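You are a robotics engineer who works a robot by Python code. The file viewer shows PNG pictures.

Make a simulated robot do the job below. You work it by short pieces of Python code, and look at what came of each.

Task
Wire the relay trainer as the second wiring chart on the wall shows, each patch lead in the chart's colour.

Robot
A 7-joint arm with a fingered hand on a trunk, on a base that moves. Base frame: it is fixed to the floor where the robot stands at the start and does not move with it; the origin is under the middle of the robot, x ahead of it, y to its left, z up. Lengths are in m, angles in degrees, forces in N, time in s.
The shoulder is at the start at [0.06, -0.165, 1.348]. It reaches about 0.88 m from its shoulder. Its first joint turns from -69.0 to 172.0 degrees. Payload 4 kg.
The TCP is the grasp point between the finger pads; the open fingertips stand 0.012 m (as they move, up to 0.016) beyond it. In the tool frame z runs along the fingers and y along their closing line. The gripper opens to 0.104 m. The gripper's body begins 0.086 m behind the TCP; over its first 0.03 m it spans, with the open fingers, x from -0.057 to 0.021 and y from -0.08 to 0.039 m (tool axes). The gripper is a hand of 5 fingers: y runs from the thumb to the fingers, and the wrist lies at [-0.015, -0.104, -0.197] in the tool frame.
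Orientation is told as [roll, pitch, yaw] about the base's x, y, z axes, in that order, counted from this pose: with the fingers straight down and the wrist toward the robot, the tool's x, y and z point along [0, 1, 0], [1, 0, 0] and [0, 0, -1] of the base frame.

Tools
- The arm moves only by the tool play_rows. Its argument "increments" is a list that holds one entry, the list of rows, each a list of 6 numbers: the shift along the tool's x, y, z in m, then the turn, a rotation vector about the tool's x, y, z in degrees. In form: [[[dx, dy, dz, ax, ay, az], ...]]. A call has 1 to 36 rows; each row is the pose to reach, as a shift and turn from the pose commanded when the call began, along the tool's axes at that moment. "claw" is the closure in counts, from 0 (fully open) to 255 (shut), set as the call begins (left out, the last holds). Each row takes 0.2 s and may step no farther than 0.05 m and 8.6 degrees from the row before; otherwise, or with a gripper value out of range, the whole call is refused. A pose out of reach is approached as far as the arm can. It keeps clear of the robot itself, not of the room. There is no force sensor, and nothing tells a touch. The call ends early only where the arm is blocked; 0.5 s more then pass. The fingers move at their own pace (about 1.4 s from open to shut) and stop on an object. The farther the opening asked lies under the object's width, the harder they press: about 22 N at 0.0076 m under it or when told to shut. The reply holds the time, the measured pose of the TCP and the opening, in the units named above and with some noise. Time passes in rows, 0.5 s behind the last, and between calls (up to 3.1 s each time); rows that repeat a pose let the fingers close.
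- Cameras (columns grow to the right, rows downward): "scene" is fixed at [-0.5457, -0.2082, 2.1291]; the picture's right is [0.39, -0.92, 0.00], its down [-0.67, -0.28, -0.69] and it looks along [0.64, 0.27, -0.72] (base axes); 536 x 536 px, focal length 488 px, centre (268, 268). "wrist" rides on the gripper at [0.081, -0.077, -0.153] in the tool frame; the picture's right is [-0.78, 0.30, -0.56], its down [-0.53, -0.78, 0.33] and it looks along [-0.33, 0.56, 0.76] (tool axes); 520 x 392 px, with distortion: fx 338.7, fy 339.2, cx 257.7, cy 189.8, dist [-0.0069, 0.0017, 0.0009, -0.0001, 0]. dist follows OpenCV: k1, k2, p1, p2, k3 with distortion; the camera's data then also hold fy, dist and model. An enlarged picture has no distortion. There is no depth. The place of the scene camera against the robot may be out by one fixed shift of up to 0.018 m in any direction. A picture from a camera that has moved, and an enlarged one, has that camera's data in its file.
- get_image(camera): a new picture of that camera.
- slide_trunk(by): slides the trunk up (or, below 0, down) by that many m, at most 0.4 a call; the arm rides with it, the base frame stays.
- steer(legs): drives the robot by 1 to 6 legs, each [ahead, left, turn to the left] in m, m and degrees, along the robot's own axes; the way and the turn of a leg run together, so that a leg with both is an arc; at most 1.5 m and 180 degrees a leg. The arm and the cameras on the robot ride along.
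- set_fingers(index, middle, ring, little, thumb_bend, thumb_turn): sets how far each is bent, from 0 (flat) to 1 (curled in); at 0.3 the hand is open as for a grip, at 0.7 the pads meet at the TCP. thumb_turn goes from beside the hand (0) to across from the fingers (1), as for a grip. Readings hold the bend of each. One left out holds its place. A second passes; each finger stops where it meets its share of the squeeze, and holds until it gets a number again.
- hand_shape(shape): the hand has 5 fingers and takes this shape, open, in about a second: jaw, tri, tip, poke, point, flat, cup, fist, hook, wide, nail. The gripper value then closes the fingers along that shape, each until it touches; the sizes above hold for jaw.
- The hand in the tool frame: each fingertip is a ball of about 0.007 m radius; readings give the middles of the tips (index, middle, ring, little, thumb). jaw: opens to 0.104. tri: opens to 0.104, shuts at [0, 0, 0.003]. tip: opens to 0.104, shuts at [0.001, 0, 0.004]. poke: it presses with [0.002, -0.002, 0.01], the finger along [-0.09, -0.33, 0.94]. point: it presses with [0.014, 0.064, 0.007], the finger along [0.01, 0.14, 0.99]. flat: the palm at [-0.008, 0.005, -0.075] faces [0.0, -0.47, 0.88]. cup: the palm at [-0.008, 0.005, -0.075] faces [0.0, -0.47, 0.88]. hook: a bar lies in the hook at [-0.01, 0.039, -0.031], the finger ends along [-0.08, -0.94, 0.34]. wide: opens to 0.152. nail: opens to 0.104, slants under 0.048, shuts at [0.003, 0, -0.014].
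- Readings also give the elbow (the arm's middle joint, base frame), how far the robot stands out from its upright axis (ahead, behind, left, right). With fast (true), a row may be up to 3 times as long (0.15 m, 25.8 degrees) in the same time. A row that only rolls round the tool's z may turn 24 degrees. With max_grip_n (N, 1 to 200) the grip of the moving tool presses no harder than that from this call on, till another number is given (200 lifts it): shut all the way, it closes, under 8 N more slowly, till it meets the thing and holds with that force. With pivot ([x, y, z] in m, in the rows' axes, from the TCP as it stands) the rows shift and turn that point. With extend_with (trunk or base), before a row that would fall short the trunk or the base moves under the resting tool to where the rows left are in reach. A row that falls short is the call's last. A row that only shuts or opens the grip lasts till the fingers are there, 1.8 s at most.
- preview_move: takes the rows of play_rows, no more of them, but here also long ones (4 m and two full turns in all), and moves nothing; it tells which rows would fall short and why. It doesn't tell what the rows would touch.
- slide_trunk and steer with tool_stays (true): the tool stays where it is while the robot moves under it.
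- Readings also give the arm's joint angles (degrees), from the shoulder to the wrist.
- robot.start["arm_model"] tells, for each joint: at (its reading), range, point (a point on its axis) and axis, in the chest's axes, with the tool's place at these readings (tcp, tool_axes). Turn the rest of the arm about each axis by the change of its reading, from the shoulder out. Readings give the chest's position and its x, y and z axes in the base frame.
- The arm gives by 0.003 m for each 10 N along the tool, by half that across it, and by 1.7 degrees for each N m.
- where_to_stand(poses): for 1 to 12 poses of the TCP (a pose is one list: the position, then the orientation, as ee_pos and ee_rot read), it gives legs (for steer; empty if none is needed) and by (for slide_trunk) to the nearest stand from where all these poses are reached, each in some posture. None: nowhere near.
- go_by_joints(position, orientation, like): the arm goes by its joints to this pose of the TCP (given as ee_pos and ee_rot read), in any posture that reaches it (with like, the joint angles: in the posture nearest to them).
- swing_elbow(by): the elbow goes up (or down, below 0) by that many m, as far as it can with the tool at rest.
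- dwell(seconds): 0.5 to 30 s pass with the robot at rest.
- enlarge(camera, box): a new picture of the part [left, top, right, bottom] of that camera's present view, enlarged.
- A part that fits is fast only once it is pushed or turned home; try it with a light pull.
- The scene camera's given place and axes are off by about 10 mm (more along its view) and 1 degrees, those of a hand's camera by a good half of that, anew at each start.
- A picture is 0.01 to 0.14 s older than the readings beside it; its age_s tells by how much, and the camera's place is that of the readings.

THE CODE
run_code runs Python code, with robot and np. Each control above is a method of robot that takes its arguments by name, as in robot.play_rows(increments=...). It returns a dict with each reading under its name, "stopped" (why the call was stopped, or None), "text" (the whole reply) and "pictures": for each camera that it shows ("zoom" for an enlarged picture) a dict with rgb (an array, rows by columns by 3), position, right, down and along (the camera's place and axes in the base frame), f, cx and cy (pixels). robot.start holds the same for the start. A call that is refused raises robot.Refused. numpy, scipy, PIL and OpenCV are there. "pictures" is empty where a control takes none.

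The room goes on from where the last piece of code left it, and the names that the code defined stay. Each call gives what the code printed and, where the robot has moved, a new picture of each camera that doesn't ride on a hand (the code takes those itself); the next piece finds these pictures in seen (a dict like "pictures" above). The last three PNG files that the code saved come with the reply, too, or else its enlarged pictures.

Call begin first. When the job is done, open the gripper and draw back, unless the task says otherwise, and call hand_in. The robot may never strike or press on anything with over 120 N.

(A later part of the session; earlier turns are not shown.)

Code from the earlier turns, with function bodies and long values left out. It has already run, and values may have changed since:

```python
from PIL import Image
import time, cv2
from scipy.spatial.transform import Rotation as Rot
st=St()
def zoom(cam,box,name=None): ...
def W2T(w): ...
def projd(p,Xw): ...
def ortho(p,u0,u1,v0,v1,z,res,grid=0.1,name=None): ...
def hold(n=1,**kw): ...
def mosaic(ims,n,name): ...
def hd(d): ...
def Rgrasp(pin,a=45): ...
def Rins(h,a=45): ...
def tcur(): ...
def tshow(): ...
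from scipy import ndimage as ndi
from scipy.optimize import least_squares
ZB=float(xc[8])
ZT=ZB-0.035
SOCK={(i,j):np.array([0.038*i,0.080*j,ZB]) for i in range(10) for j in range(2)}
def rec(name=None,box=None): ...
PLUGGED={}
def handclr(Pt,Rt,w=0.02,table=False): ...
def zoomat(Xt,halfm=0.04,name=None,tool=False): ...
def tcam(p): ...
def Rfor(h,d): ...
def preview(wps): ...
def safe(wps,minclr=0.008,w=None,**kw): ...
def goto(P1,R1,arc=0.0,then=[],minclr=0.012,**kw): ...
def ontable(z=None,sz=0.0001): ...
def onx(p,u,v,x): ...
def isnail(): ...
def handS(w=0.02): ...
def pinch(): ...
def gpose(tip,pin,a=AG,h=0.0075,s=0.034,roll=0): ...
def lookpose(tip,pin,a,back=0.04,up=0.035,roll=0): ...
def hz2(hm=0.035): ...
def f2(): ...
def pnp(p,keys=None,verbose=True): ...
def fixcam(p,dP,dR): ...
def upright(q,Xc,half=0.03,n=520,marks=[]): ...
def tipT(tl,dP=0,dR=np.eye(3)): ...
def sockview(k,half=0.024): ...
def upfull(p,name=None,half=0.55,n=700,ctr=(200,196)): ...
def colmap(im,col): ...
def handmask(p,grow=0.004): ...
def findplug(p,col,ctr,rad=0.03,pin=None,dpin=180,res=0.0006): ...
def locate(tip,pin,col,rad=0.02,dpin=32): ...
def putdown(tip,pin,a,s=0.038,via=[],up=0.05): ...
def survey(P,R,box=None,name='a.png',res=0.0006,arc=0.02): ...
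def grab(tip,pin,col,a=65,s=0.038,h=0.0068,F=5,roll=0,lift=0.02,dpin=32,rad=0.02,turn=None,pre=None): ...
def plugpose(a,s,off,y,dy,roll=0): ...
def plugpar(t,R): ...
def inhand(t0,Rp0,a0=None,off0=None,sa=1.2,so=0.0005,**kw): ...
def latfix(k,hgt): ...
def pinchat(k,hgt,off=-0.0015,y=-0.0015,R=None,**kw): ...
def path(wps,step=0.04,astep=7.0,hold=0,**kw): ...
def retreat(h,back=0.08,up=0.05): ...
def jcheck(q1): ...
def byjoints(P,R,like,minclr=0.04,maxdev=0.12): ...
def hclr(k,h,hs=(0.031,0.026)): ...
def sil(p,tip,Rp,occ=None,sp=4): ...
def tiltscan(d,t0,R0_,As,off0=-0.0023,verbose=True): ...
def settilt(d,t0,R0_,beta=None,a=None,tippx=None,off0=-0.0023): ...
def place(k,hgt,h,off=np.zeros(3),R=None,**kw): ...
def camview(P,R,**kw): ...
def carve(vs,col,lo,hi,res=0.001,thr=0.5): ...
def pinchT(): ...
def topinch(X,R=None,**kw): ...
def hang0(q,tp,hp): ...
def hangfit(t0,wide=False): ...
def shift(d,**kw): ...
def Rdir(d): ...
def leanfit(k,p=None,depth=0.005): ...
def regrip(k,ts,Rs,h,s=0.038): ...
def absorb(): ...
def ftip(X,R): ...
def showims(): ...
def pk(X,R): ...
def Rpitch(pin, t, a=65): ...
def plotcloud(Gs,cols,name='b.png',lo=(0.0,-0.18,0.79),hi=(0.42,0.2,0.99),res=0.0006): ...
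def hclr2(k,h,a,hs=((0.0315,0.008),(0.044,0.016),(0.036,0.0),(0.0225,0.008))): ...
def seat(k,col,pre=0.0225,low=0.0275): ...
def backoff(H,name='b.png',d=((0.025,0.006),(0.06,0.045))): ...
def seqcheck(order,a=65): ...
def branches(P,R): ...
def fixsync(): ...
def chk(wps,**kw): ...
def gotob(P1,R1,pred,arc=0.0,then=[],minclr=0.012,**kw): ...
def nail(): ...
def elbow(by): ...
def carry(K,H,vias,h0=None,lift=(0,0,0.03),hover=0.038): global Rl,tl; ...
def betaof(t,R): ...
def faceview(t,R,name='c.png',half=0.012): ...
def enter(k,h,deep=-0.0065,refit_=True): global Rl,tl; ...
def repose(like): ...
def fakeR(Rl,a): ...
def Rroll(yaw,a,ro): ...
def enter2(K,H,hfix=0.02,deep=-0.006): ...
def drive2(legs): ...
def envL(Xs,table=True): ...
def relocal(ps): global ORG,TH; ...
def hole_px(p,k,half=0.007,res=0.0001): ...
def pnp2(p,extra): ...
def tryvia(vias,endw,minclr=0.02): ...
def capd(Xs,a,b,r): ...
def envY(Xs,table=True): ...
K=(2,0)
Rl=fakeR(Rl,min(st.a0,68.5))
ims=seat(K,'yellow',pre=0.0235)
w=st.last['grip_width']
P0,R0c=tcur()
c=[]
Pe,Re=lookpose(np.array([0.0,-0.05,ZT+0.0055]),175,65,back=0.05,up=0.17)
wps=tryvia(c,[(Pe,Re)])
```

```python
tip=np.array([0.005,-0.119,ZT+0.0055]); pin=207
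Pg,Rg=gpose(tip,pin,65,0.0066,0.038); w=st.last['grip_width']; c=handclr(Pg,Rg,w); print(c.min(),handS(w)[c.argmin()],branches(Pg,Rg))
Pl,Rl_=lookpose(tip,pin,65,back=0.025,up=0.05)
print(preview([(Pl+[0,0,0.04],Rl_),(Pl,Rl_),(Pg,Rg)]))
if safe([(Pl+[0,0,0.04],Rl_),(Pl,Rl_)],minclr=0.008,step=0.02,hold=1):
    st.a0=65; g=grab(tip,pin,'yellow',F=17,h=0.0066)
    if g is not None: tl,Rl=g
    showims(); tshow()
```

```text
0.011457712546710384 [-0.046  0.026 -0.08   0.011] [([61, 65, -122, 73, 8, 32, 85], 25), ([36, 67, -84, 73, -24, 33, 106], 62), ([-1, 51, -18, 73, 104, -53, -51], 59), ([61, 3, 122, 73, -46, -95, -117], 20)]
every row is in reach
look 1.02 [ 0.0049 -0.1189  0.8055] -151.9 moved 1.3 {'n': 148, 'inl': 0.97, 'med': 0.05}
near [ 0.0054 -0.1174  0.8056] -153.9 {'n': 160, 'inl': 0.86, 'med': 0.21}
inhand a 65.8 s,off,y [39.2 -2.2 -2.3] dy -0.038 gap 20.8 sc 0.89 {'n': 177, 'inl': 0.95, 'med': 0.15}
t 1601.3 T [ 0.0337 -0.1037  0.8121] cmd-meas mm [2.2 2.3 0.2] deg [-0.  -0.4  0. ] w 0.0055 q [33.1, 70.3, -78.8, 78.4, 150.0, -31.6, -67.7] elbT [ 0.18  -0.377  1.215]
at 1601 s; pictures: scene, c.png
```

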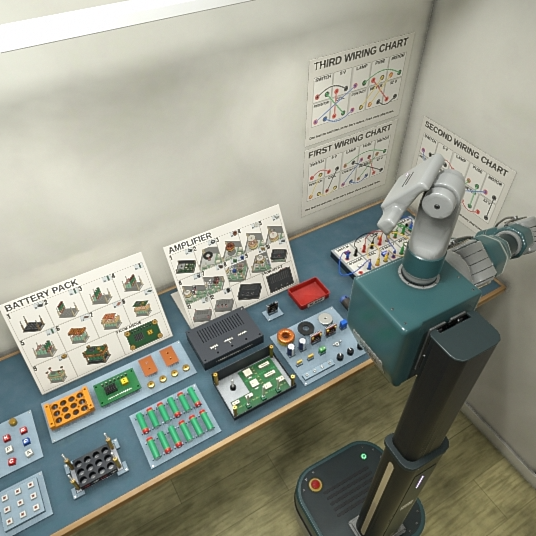

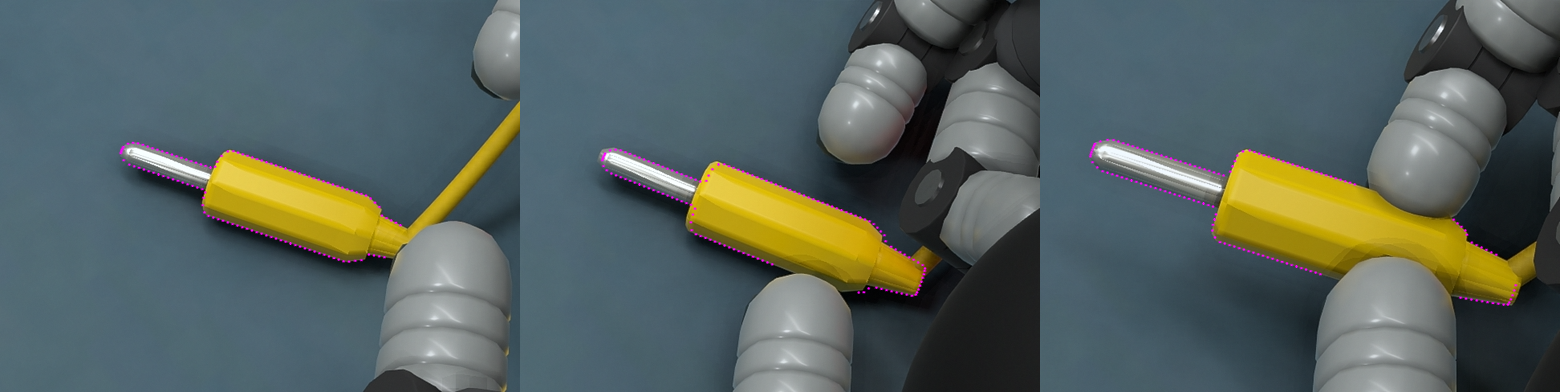

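```python
K=(0,0); print([(h,hclr(K,h).tolist()) for h in (30,40,50,60,70,80)])
H=55
P0,R0c=tcur(); assert safe([(P0+np.array([0,0.0,0.05]),R0c)],step=0.02,minclr=0.004)
R1=Rfor(H,Rl[:,2]); assert goto(np.array([0.01,-0.075,0.868])-R1@tl,R1,step=0.02,astep=6,hold=1); tshow(); i0=upfull(rec(),n=520)['rgb']
tl,Rl,im=inhand(tl,Rl); R2=Rfor(H,Rl[:,2])
assert safe([(SOCK[K]+[-0.004,-0.03,0.02]-R2@tl,R2)],step=0.012,hold=2); tshow()
p=rec(); i1=upfull(p,n=520)['rgb']; tl,Rl,im2=inhand(tl,Rl); print(betaof(tl,Rl))
mosaic([i0,i1],2,'b.png'); mosaic([np.array(im),np.array(im2)],2,'a.png'); d=faceview(tl,Rl)
```

```text
[(30, [-7.7, 7.3, -0.7]), (40, [10.1, 18.8, 13.6]), (50, [14.1, 17.3, 16.6]), (60, [9.6, 13.1, 12.5]), (70, [4.3, 8.5, 7.9]), (80, [-1.2, 3.9, 3.1])]
t 1607.2 T [ 0.0138 -0.0666  0.9054] cmd-meas mm [ 1.   2.6 -0.8] deg [ 0.1 -0.1  0.2] w 0.0054 q [-18.2, 62.7, -32.1, 113.3, -63.1, -33.5, 42.7] elbT [ 0.163 -0.489  1.166] 
inhand a 65.5 s,off,y [39.4 -2.4 -2.4] dy -0.041 gap 20.8 sc 0.82 {'n': 176, 'inl': 0.81, 'med': 0.37}
t 1608.7 T [-0.0017 -0.0212  0.8922] cmd-meas mm [ 2.3  2.1 -0.3] deg [-0.   0.1 -0.1] w 0.0054 q [-8.3, 56.4, -35.6, 107.3, -56.8, -29.1, 34.9] elbT [ 0.141 -0.467  1.131] 
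inhand a 65.6 s,off,y [39.4 -2.3 -2.4] dy -0.044 gap 20.8 sc 0.84 {'n': 179, 'inl': 0.85, 'med': 0.35}
-3.95148466311542
at 1609 s; pictures: scene, b.png, a.png, c.png
```

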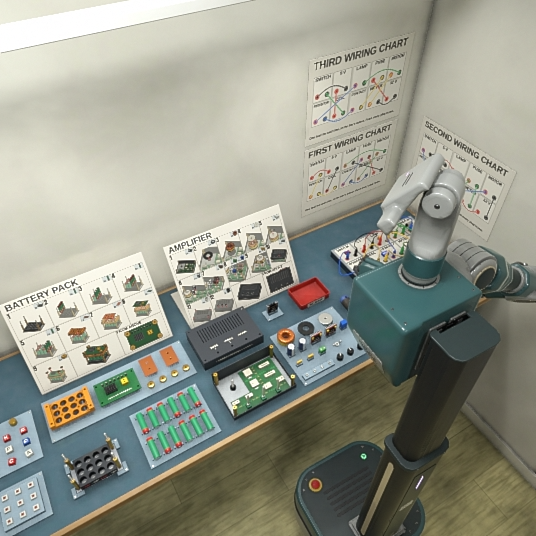

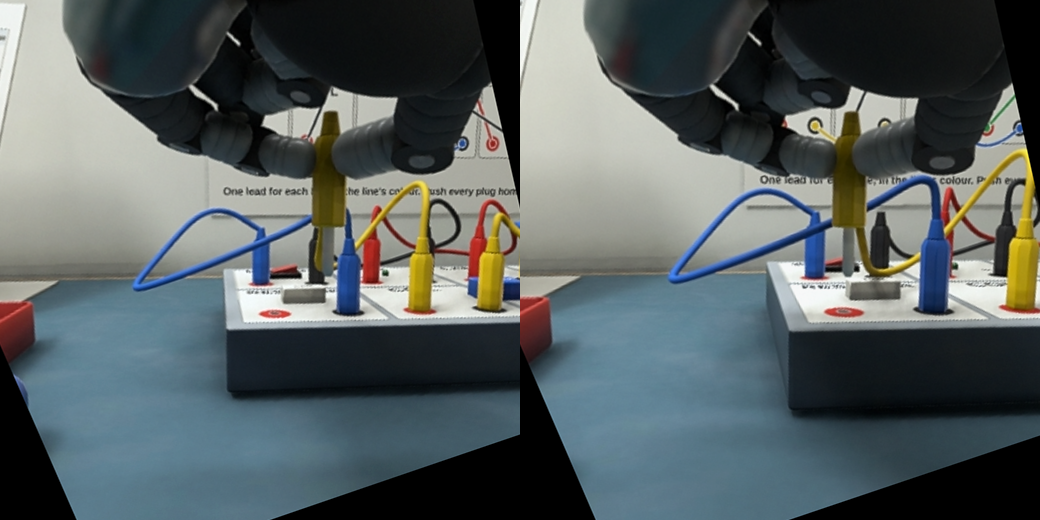

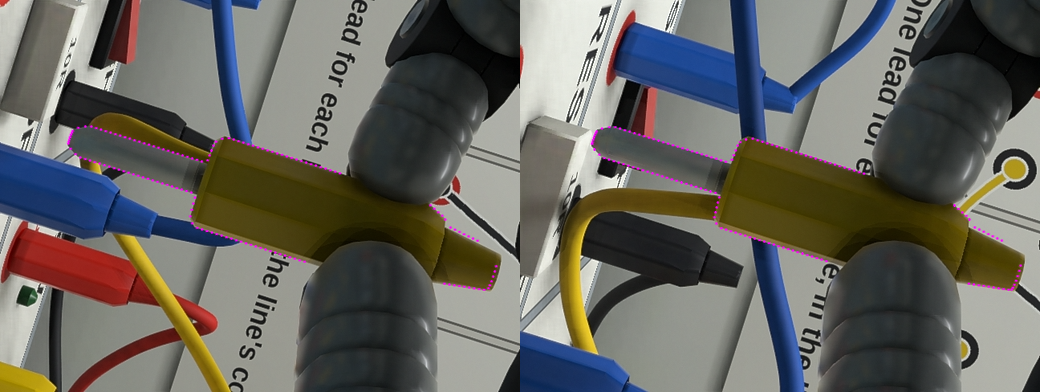

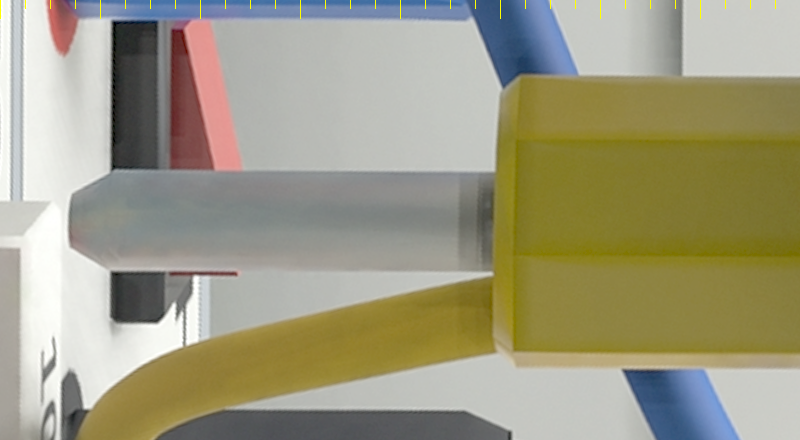

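```python
H=50; st.dP=np.array([-0.0014,0.0008,0.0005]); st.dR=np.eye(3)
place(K,0.014,H,off=np.array([-0.003,-0.015,0]),step=0.006,hold=1)
place(K,0.014,H,off=np.array([-0.003,0.014,0]),step=0.005,hold=1); i0=upfull(rec(),n=520)['rgb']
place(K,0.014,H,step=0.005,hold=2); tshow(); p=rec(); i1=upfull(p,n=520)['rgb']
t2,R2,im=inhand(tl,Rl); print(np.round((t2-tl)*1000,2)); mosaic([i0,i1],2,'b.png'); Image.fromarray(sockview(K,0.03)[0]['rgb']).save('c.png')
```

```text
t 1612.1 T [0.0041 0.007  0.8861] cmd-meas mm [ 2.8  2.8 -0.8] deg [-0.  -0.1 -0. ] w 0.0056 q [-2.7, 51.8, -36.9, 102.8, -50.5, -31.4, 29.0] elbT [ 0.125 -0.447  1.105] 
inhand a 65.4 s,off,y [39.4 -2.3 -2.7] dy -0.031 gap 20.8 sc 0.83 {'n': 181, 'inl': 0.78, 'med': 0.39}
[-0.03  0.21  0.11]
at 1612 s; pictures: scene, b.png, c.png
```

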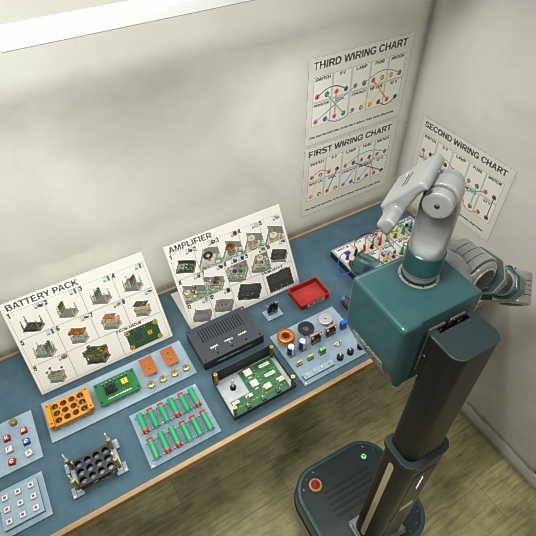

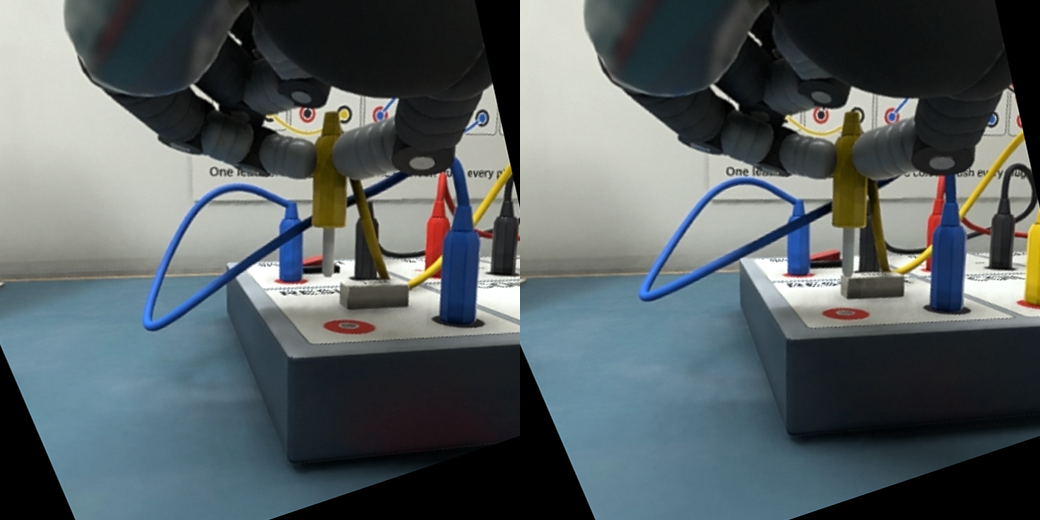

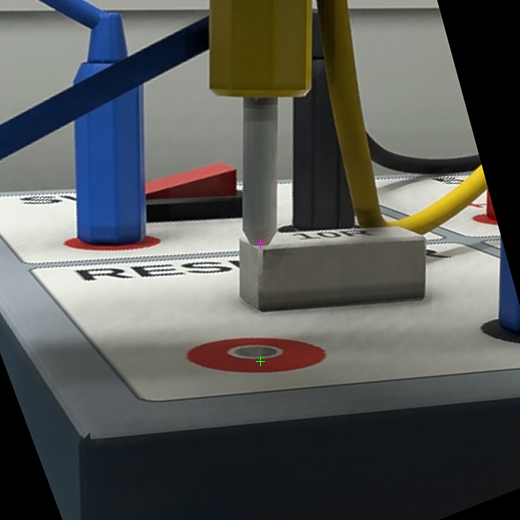

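```python
pz=zoomat(np.array([0.02,0.01,ZB+0.004]),0.04)
Image.fromarray(pz['rgb']).resize((1040,784),Image.BICUBIC).save('c.png')
```

```text
at 1612 s; pictures: c.png
```

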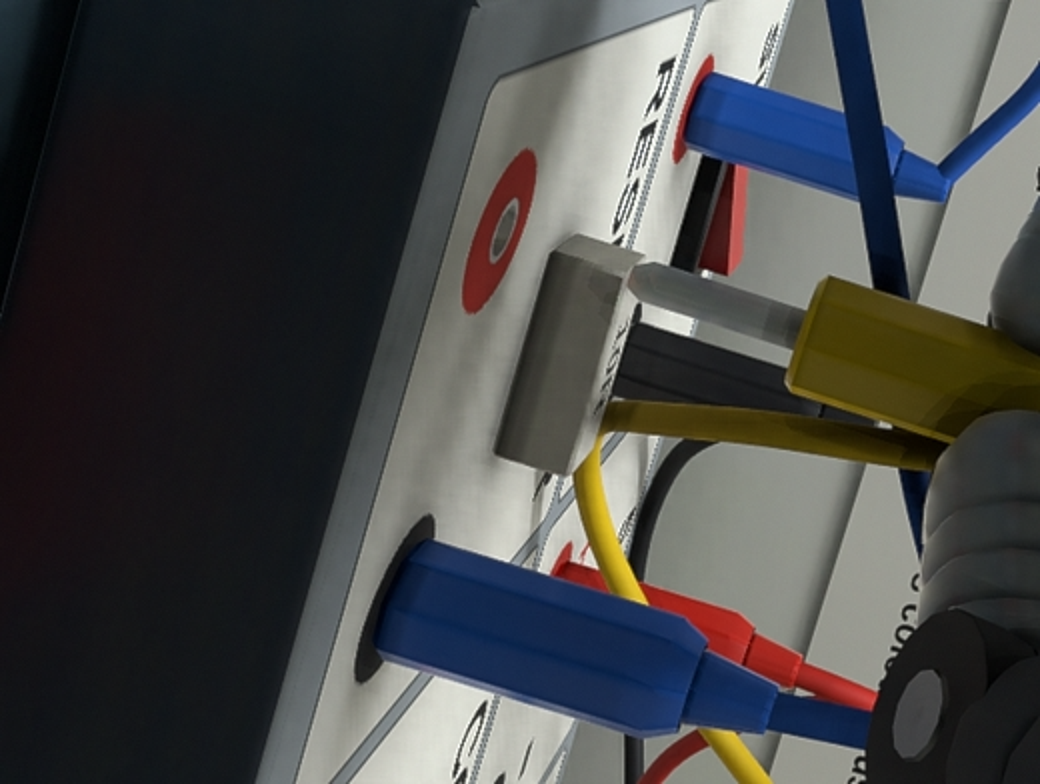

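```python
def rimfit(p,ks,dP0,r0=0.0083):
    Pc=W2T(p['Pc']); q0=tcam(p); g=ndi.gaussian_filter(p['rgb'][...,1].astype(float),0.7)
    def cam(x):
        q=dict(q0); D=Rot.from_rotvec(x[3:6]).as_matrix(); q['position']=Pc+x[:3]+D@(q0['position']-Pc)
        for k in('right','down','along'): q[k]=D@q0[k]
        return q
    x=np.r_[dP0,0,0,0,r0]
    for rng in (7,4,2.5):
        q=cam(x); obs=[]
        for k in ks:
            d=q['position']-SOCK[k]; az=np.degrees(np.arctan2(d[1],d[0]))
            for an in (np.arange(-180,180,6) if k not in PLUGGED else np.arange(-105,106,6)):
                a=az+an; c=projd(q,[SOCK[k]+x[6]*hd(a),SOCK[k]+x[6]*hd(a+1),SOCK[k]]); t=c[1]-c[0]; n=np.array([t[1],-t[0]])/np.linalg.norm(t)
                if n@(c[0]-c[2])<0: n=-n
                s=np.arange(-rng,rng+.01,0.1); v=ndi.map_coordinates(g,[c[0][1]+s*n[1],c[0][0]+s*n[0]],order=3); gr=np.gradient(v,s); i=gr.argmax()
                if gr[i]>15 and 0<i<len(s)-1: obs.append((SOCK[k],hd(a),c[0]+s[i]*n,n))
        C,Dd,px,N=[np.array(z) for z in zip(*obs)]
        f=lambda x:np.r_[((projd(cam(x),C+x[6]*Dd)-px)*N).sum(1)/0.6,x[:3]/0.003,x[3:6]/0.003,(x[6]-r0)/0.0003]
        s=least_squares(f,x,x_scale=0.001,loss='soft_l1'); x=s.x
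    print('rimfit n',len(obs),np.round(x[:3]*1000,2),np.round(np.degrees(x[3:6]),2),'r',round(x[6]*1000,2),'res',round(float(np.median(np.abs(f(x)[:len(obs)]))*0.6),2))
    return x[:3],Rot.from_rotvec(x[3:6]).as_matrix()
a1=rimfit(pz,[(0,0),(1,0),(0,1)],st.dP)
a2=rimfit(zoomat(np.array([0.02,0.01,ZB+0.004]),0.04),[(0,0),(1,0),(0,1)],st.dP)
for dP,dR in (a1,a2,(st.dP,st.dR)): print(np.round((tipT(tl,dP,dR)-SOCK[K])*1000,2))
```

```text
rimfit n 132 [-0.84  0.73 -0.34] [-0.11  0.18  0.17] r 8.09 res 0.1
rimfit n 132 [-0.84  0.73 -0.33] [-0.11  0.18  0.17] r 8.09 res 0.1
[ 0.48 -0.16 13.2 ]
[ 0.48 -0.16 13.2 ]
[-0. -0. 14.]
at 1612 s; pictures: 2154_zoom.png
```

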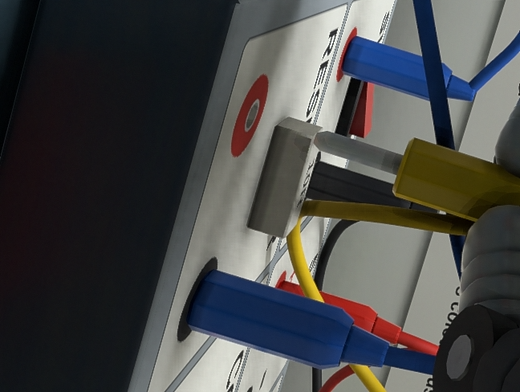

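```python
st.dP,st.dR=a1; ims=[]
for hg,stp in ((0.004,0.005),(-0.002,0.002),(-0.006,0.002)):
    place(K,hg,H,step=stp,hold=2); ims.append(sockview(K)[0]['rgb']); tshow()
mosaic([i[40:470,80:440] for i in ims],3,'c.png')
```

```text
t 1613.0 T [0.0027 0.008  0.8763] cmd-meas mm [ 3.7  1.9 -0.1] deg [ 0.1 -0.3 -0.2] w 0.0056 q [-2.9, 50.4, -36.7, 101.2, -52.5, -30.6, 30.0] elbT [ 0.119 -0.445  1.1  ] 
t 1614.1 T [0.0027 0.0073 0.8702] cmd-meas mm [ 3.7  2.6 -0. ] deg [ 0.1 -0.3 -0.2] w 0.0056 q [-3.1, 49.4, -36.5, 99.9, -54.1, -29.9, 30.9] elbT [ 0.116 -0.452  1.097] 
t 1615.0 T [0.0033 0.0074 0.8663] cmd-meas mm [ 3.1  2.4 -0.1] deg [ 0.1 -0.3 -0.2] w 0.0056 q [-2.6, 49.4, -37.3, 99.2, -54.9, -30.0, 32.1] elbT [ 0.116 -0.447  1.095]
at 1615 s; pictures: scene, c.png
```

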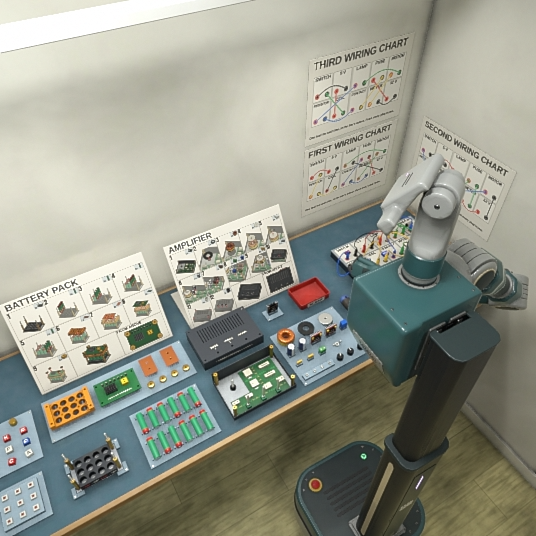

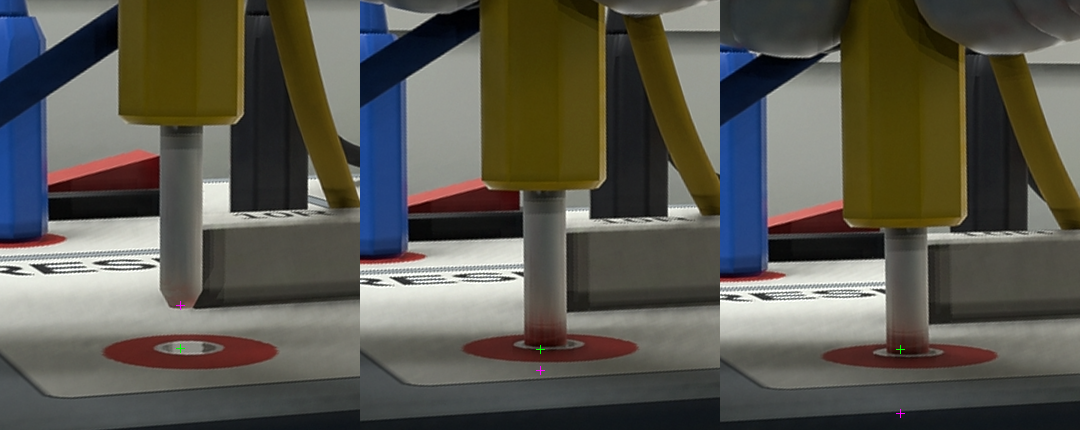

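```python
st.dP=st.dP-0.0007*hd(-14)
ims=seat(K,'yellow',pre=0.0245); mosaic(ims,4,'c.png'); Image.fromarray(upfull(rec(),n=600)['rgb']).save('b.png')
```

```text
0.0002 [0.76, 0.97, 0.99, 1.0, 0.5, 1.0] [[3.8, 4.0, -13.3], [-8.6, -3.9, -52.9], [-24.6, -7.0, -60.9], [2.8, -9.8, -14.8]]
t 1623.7 T [0.0061 0.0093 0.8696] cmd-meas mm [ 2.2  0.4 -9.3] deg [-0.4 -0.4 -0.3] w 0.0002 q [-2.9, 49.1, -36.2, 98.8, -55.9, -29.2, 32.7] elbT [ 0.112 -0.449  1.097]
at 1627 s; pictures: scene, c.png, b.png
```

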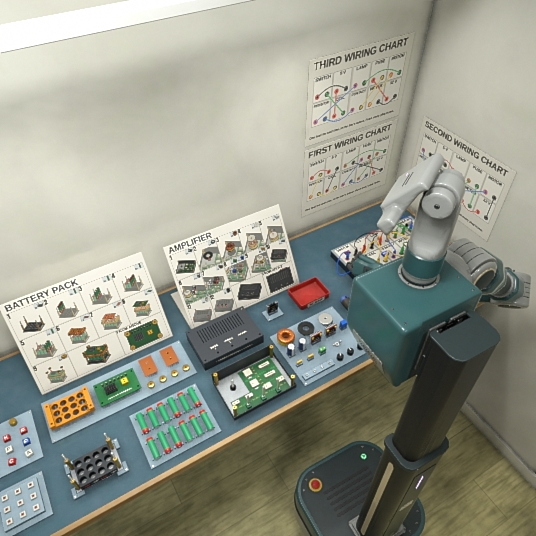

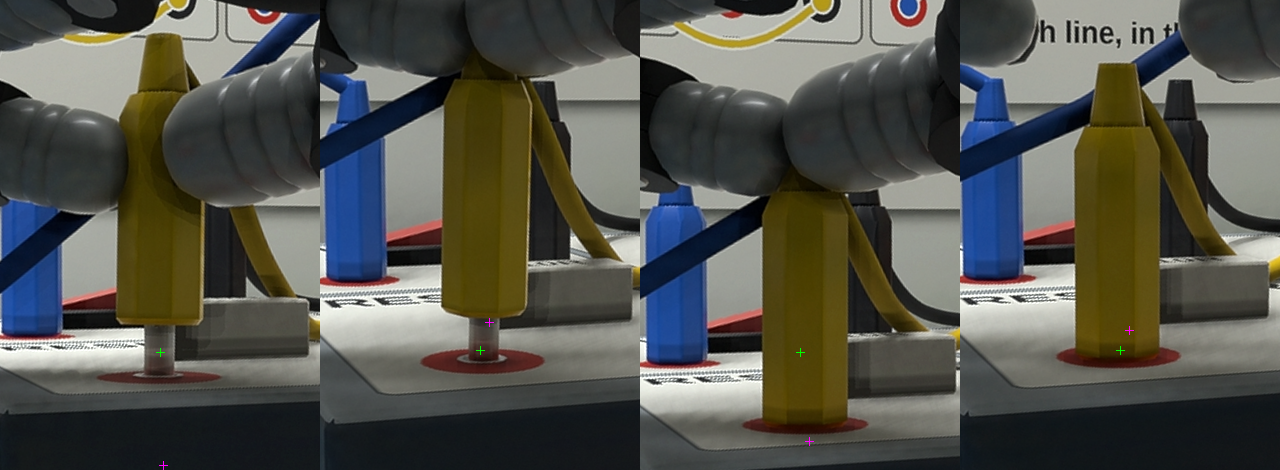

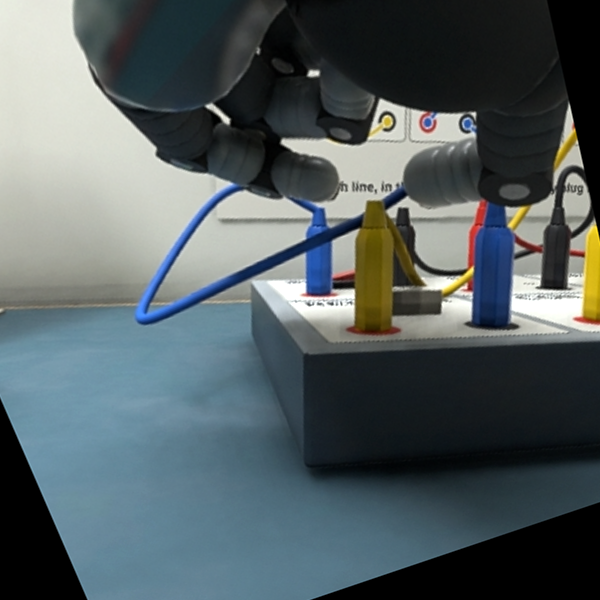

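```python
backoff(H,d=((0.025,0.008),(0.07,0.02)))
st.dP=np.zeros(3); st.dR=np.eye(3)
Rv=Rins(60,65); VIEWS={}
def lowview(u,ks,Rv=Rv,v=-0.075,z=0.885):
    w=pk([u,v,z],Rv)
    if not safe([w],minclr=0.012,step=0.025,hold=2): return
    for k in ks:
        p=zoomat(SOCK[k]+[0,0,0.012],0.022); VIEWS.setdefault(k,[]).append(upright(tcam(p),SOCK[k]+[0,0,0.012],0.022)['rgb'])
    return upfull(rec(),n=600)['rgb']
i0=lowview(0.015,[(0,0),(1,0),(0,1),(1,1),(2,0),(2,1)]); tshow()
i1=lowview(0.13,[(3,0),(4,0),(3,1),(4,1),(2,1),(5,1)]); tshow()
mosaic([i0,i1],2,'b.png')
def sheet(ks,name,n=6):
    L=[]
    for k,j in ks:
        im=np.ascontiguousarray(VIEWS[k][j][60:480,130:390]); cv2.putText(im,str(k),(5,20),0,0.7,(255,0,255),2); L.append(im)
    while len(L)%n: L.append(np.zeros_like(L[0]))
    mosaic(L,n,name)
sheet([(k,j) for k in VIEWS for j in range(len(VIEWS[k]))],'c.png')
```

```text
t 1630.4 T [ 0.0191 -0.0639  0.8818] cmd-meas mm [2.9 0.9 0.4] deg [-0.1 -0.3 -0. ] w 0.021 q [-18.0, 62.5, -31.5, 108.0, -71.8, -25.8, 50.0] elbT [ 0.162 -0.488  1.163] 
t 1631.9 T [ 0.1363 -0.0646  0.8827] cmd-meas mm [ 0.7  1.6 -0.5] deg [-0.1 -0.3 -0. ] w 0.021 q [-19.8, 73.2, -30.7, 95.2, -102.1, -27.6, 93.0] elbT [ 0.188 -0.472  1.222]
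at 1632 s; pictures: scene, b.png, c.png
```

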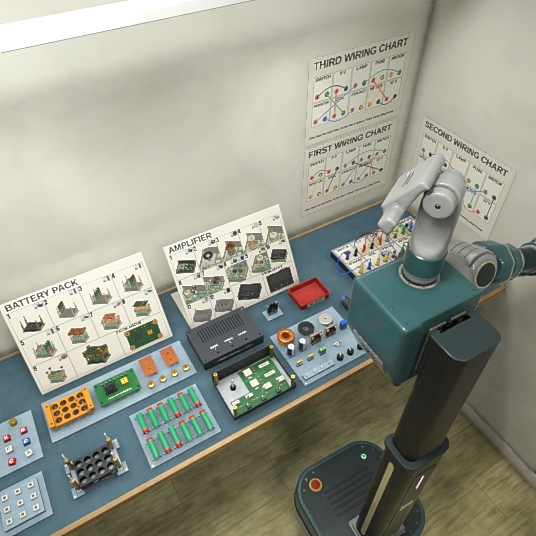

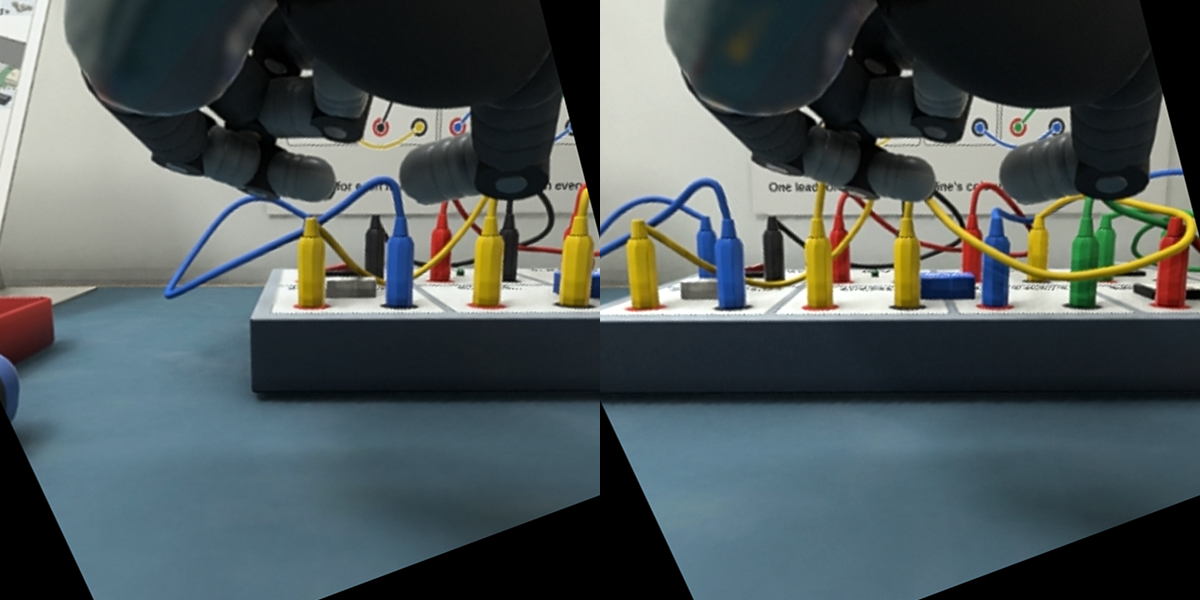

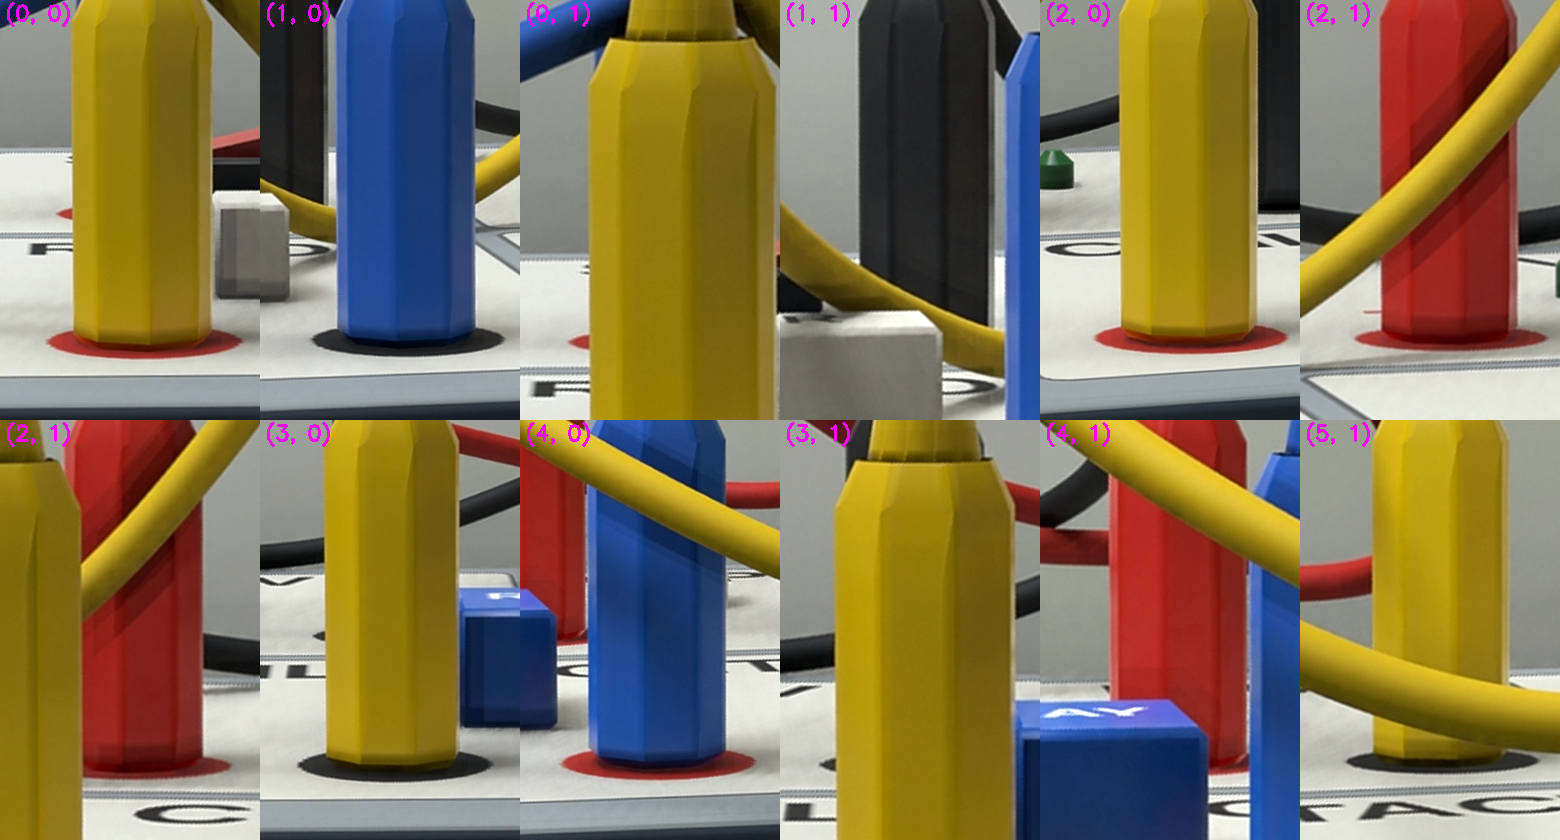

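```python
VIEWS={}
i0=lowview(0.075,[(0,1),(1,1),(3,1),(4,1)],v=-0.09,z=0.91); tshow()
i1=lowview(0.21,[(5,0),(6,0),(7,0),(5,1),(6,1),(7,1)],v=-0.09,z=0.90); tshow()
i2=lowview(0.29,[(8,0),(9,0),(8,1),(9,1),(6,1),(7,1),(7,0),(6,0)],v=-0.09,z=0.90,Rv=Rins(50,65)); tshow()
mosaic([i for i in (i0,i1,i2) if i is not None],len([i for i in (i0,i1,i2) if i is not None]),'b.png')
sheet([(k,j) for k in VIEWS for j in range(len(VIEWS[k]))],'c.png')
```

```text
t 1633.1 T [ 0.0801 -0.0795  0.907 ] cmd-meas mm [1.9 1.5 0.2] deg [-0.1 -0.3 -0. ] w 0.021 q [-27.1, 74.4, -26.1, 108.2, -82.6, -29.5, 70.5] elbT [ 0.19  -0.48   1.232] 
t 1634.8 T [ 0.2158 -0.0797  0.8966] cmd-meas mm [1.2 1.8 0.6] deg [-0.1 -0.3 -0.1] w 0.021 q [-22.3, 80.4, -32.2, 86.2, -114.9, -35.6, 114.8] elbT [ 0.198 -0.466  1.258] 
t 1636.2 T [ 0.298  -0.0801  0.8963] cmd-meas mm [0.9 0.8 0.9] deg [-0.1 -0.2 -0. ] w 0.021 q [-19.7, 79.1, -32.0, 76.7, -112.6, -34.8, 120.2] elbT [ 0.197 -0.466  1.251]
at 1636 s; pictures: scene, b.png, c.png
```

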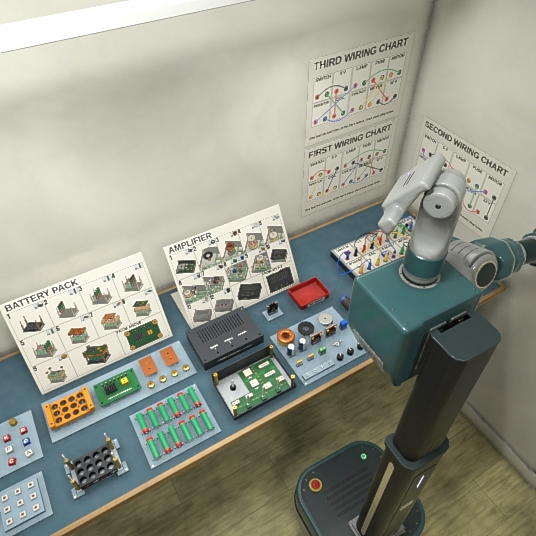

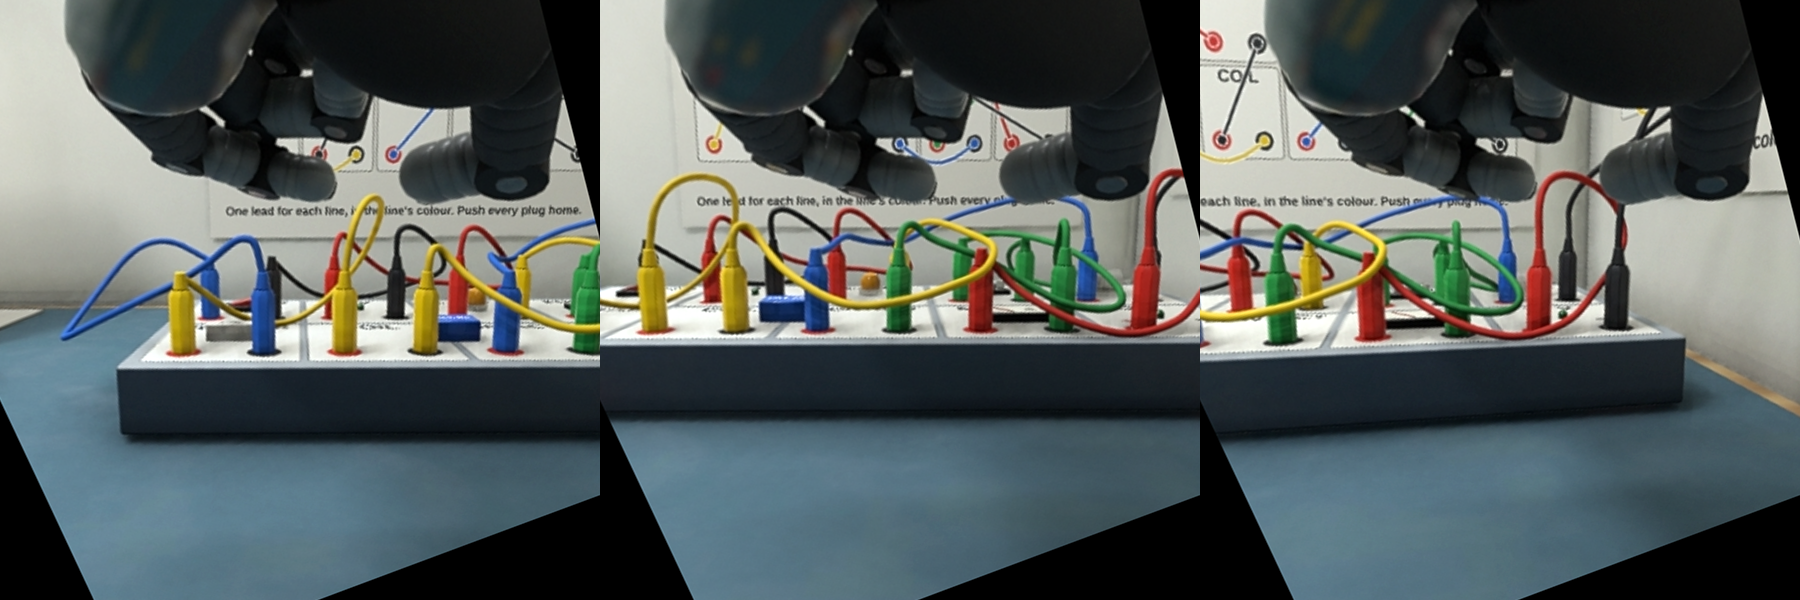

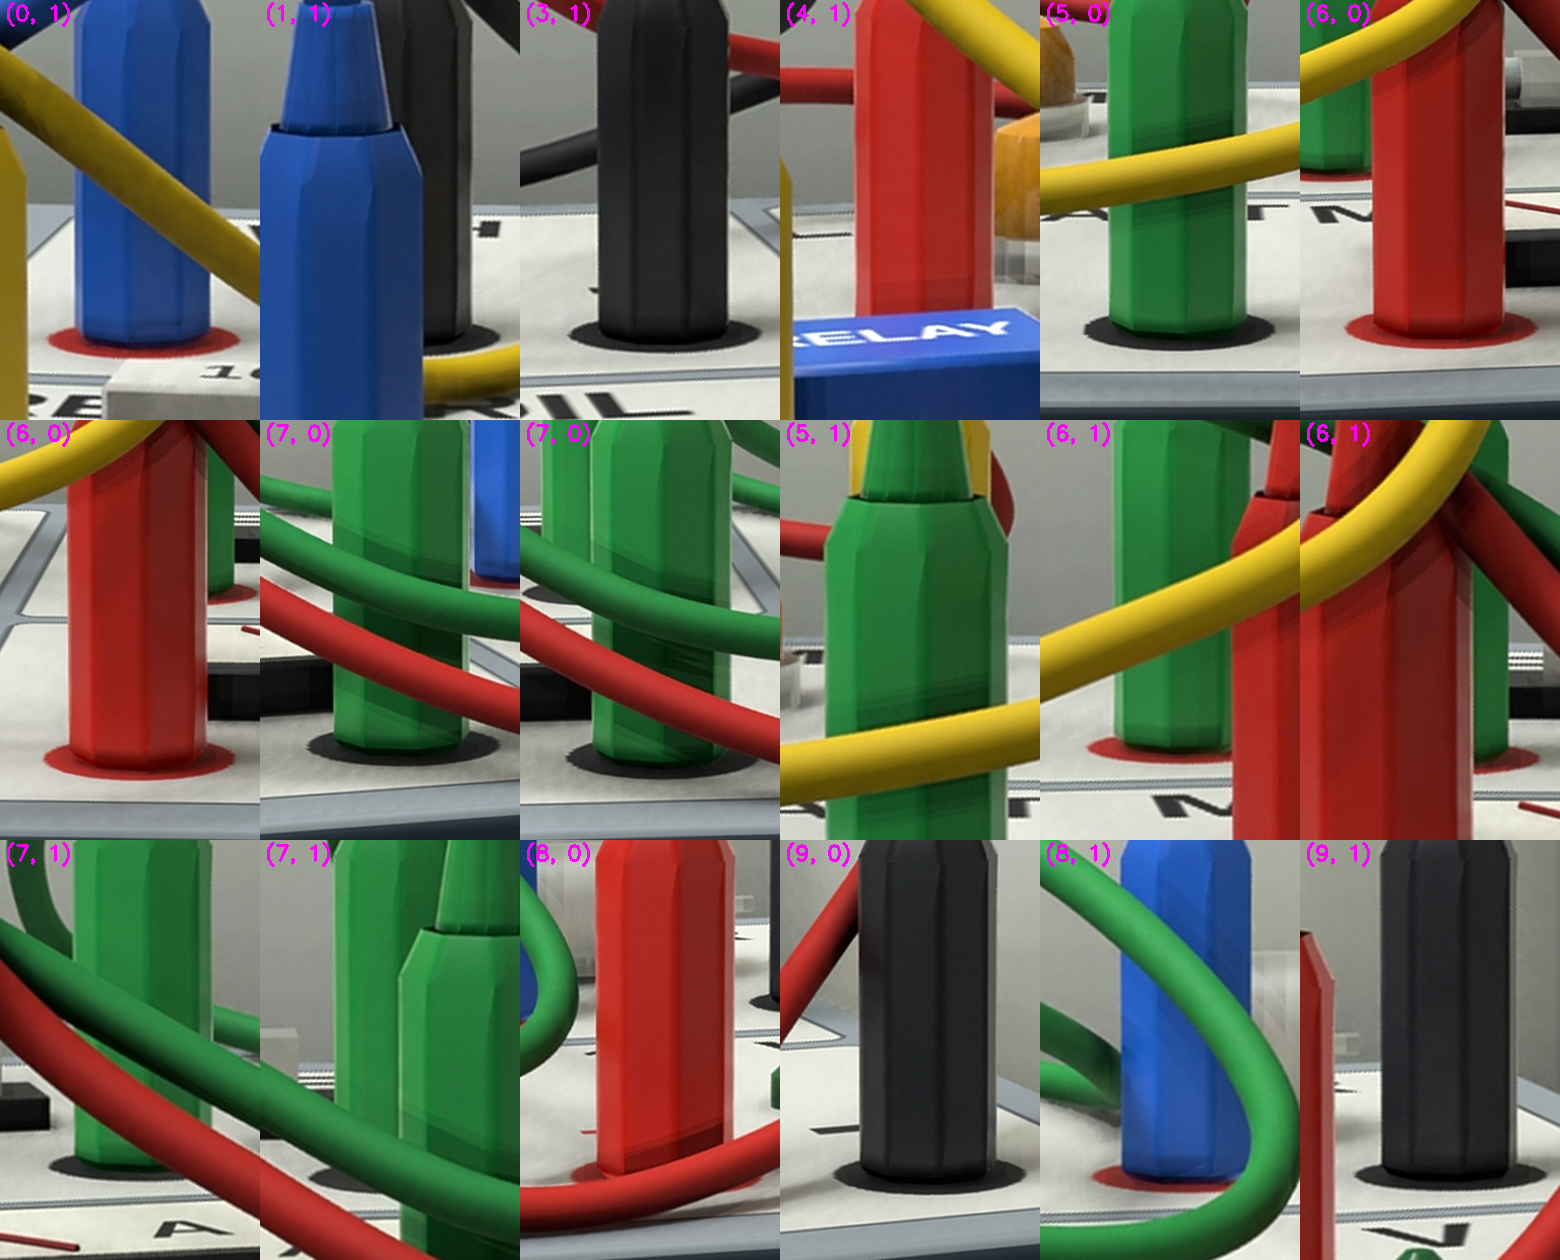

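```python
w1=pk([0.25,-0.12,1.0],Rins(55,65))
print(safe([w1],step=0.03,minclr=0.015))
cands=[]
for X in ([0.20,-0.06,1.06],[0.22,-0.08,1.04],[0.18,-0.03,1.08]):
    for a_,h_ in ((20,70),(10,70),(0,70),(20,60)):
        cands.append([pk(X,Rins(h_,a_))])
wps=tryvia(cands,[])
if wps is not None:
    safe(wps,minclr=0.02,hold=2); tshow(); p=rec(); Image.fromarray(upfull(p,n=800)['rgb']).save('b.png'); ortho(p,-0.08,0.42,-0.08,0.2,ZB+0.01,0.0004,grid=0,name='c.png')
```

```text
True
0.099 would fall short: row 2 (row 2: joint 2, 7 at its end (1 is at the shoulder); short by 0.017 m and 8.0 degrees; another posture of
0.089 would fall short: row 3 (row 3: joint 2, 7 at its end (1 is at the shoulder); short by 0.029 m and 18.0 degrees; another posture o
0.078 would fall short: row 2, 3 (row 2: joint 2, 7 at its end (1 is at the shoulder); short by 0.007 m and 5.0 degrees; another posture
0.114 would fall short: row 2 (row 2: joint 2, 7 at its end (1 is at the shoulder); short by 0.018 m and 9.0 degrees; another posture of
0.079 would fall short: row 2 (row 2: joint 2, 7 at its end (1 is at the shoulder); short by 0.009 m and 7.0 degrees; another posture of
0.069 would fall short: row 3 (row 3: joint 2, 7 at its end (1 is at the shoulder); short by 0.017 m and 17.0 degrees; another posture o
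0.058 would fall short: row 2, 3 (row 2: joint 2, 7 at its end (1 is at the shoulder); short by 0.004 m and 4.0 degrees; another posture
0.094 would fall short: row 2 (row 2: joint 2, 7 at its end (1 is at the shoulder); short by 0.009 m and 8.0 degrees; another posture of
0.119 would fall short: row 2 (row 2: joint 2, 7 at its end (1 is at the shoulder); short by 0.031 m and 11.0 degrees; another posture o
0.109 would fall short: row 3 (row 3: joint 2, 7 at its end (1 is at the shoulder); short by 0.046 m and 20.0 degrees; another posture o
0.098 would fall short: row 2, 3 (row 2: joint 2, 7 at its end (1 is at the shoulder); short by 0.013 m and 7.0 degrees; another posture
0.134 would fall short: row 2 (row 2: joint 2, 7 at its end (1 is at the shoulder); short by 0.031 m and 11.0 degrees; another posture o
at 1638 s; pictures: scene
```

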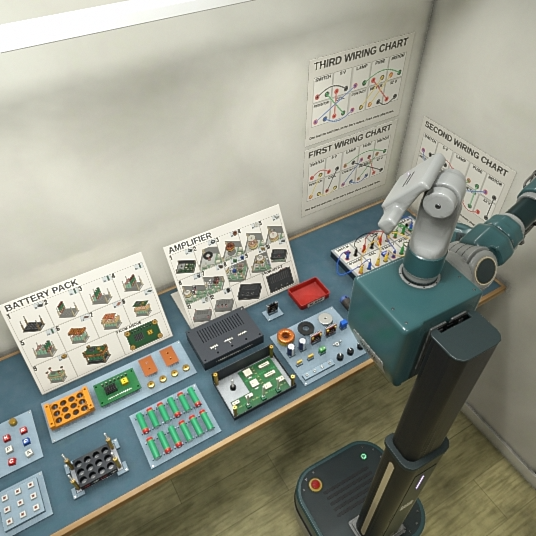

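```python
P0,R0c=tcur()
print(safe([pk([0.12,-0.16,0.99],Rins(55,65))],step=0.03,minclr=0.02)); tshow()
hold(5,claw=0,max_grip_n=20); print(st.last['grip_width'],st.last['fingertips'])
r=drive2([[-0.09,0.0,0],[0,0.38,0]]); tshow()
zoom('scene',[310,175,480,345],'b.png'); zoom('scene',[410,110,530,250],'c.png')
```

```text
True
t 1639.1 T [ 0.1266 -0.1492  0.9883] cmd-meas mm [ 1.4  0.6 -1.1] deg [-0.1 -0.2  0.2] w 0.021 q [-28.4, 105.7, -47.8, 122.1, -74.5, -61.2, 83.9] elbT [ 0.197 -0.405  1.387] 
0.0973 [[0.0001, 0.0589, 0.002], [-0.0092, -0.0041, -0.0471], [-0.0251, -0.0074, -0.0547], [-0.0372, -0.0083, -0.0622], [0.0003, -0.0584, 0.0027]]
None [-0.2029, -0.092, 52.4] [-0.677 -0.579 88.415  1.327]
t 1648.8 T [-0.255  -0.2292  0.9882] cmd-meas mm [ 1.9  2.5 -0.3] deg [0. 0. 0.] w 0.0973 q [-28.4, 105.8, -47.8, 122.1, -74.6, -61.2, 84.1] elbT [-0.184 -0.485  1.394]
at 1649 s; pictures: scene, b.png, c.png
```

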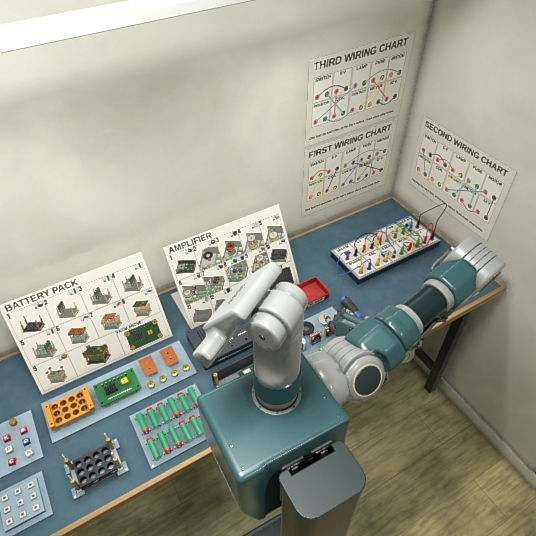

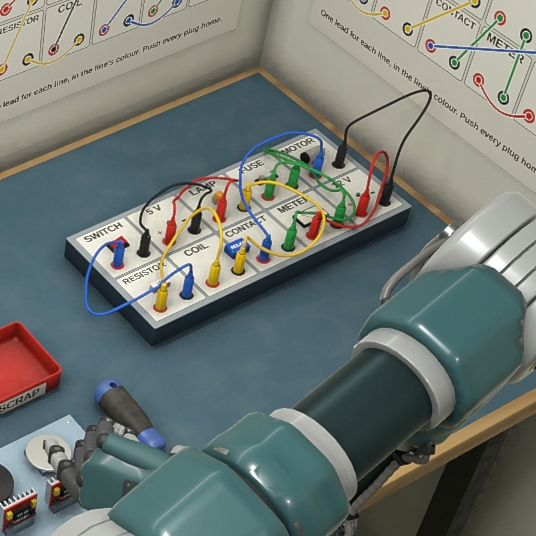

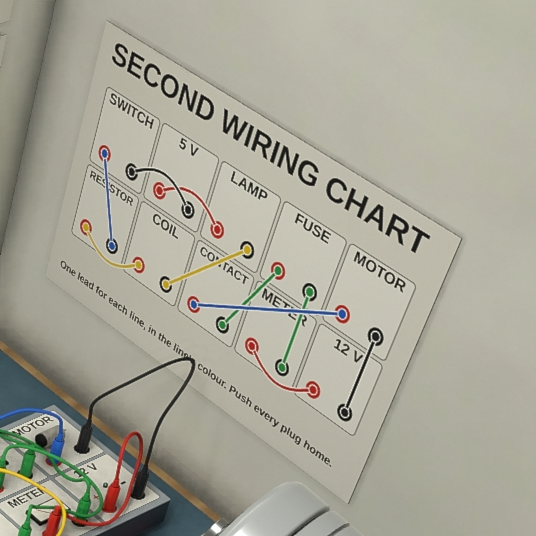

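```python
robot.dwell(seconds=3)
z1=robot.enlarge(camera='scene',box=[325,200,395,290])['pictures']['zoom']['rgb']; z2=robot.enlarge(camera='scene',box=[375,185,455,275])['pictures']['zoom']['rgb']
h=700; f_=lambda z:cv2.resize(z,(int(z.shape[1]*h/z.shape[0]),h),interpolation=cv2.INTER_CUBIC)
Image.fromarray(np.hstack([f_(z1),f_(z2)])).save('b.png')
s0=robot.start['pictures']['scene']['rgb']; s1=robot.get_image(camera='scene')['pictures']['scene']['rgb']
Image.fromarray(cv2.resize(np.hstack([s0[160:],s1[160:]]),None,fx=1.6,fy=1.6,interpolation=cv2.INTER_CUBIC)).save('c.png')
```

```text
at 1655 s; pictures: scene, b.png, c.png
```

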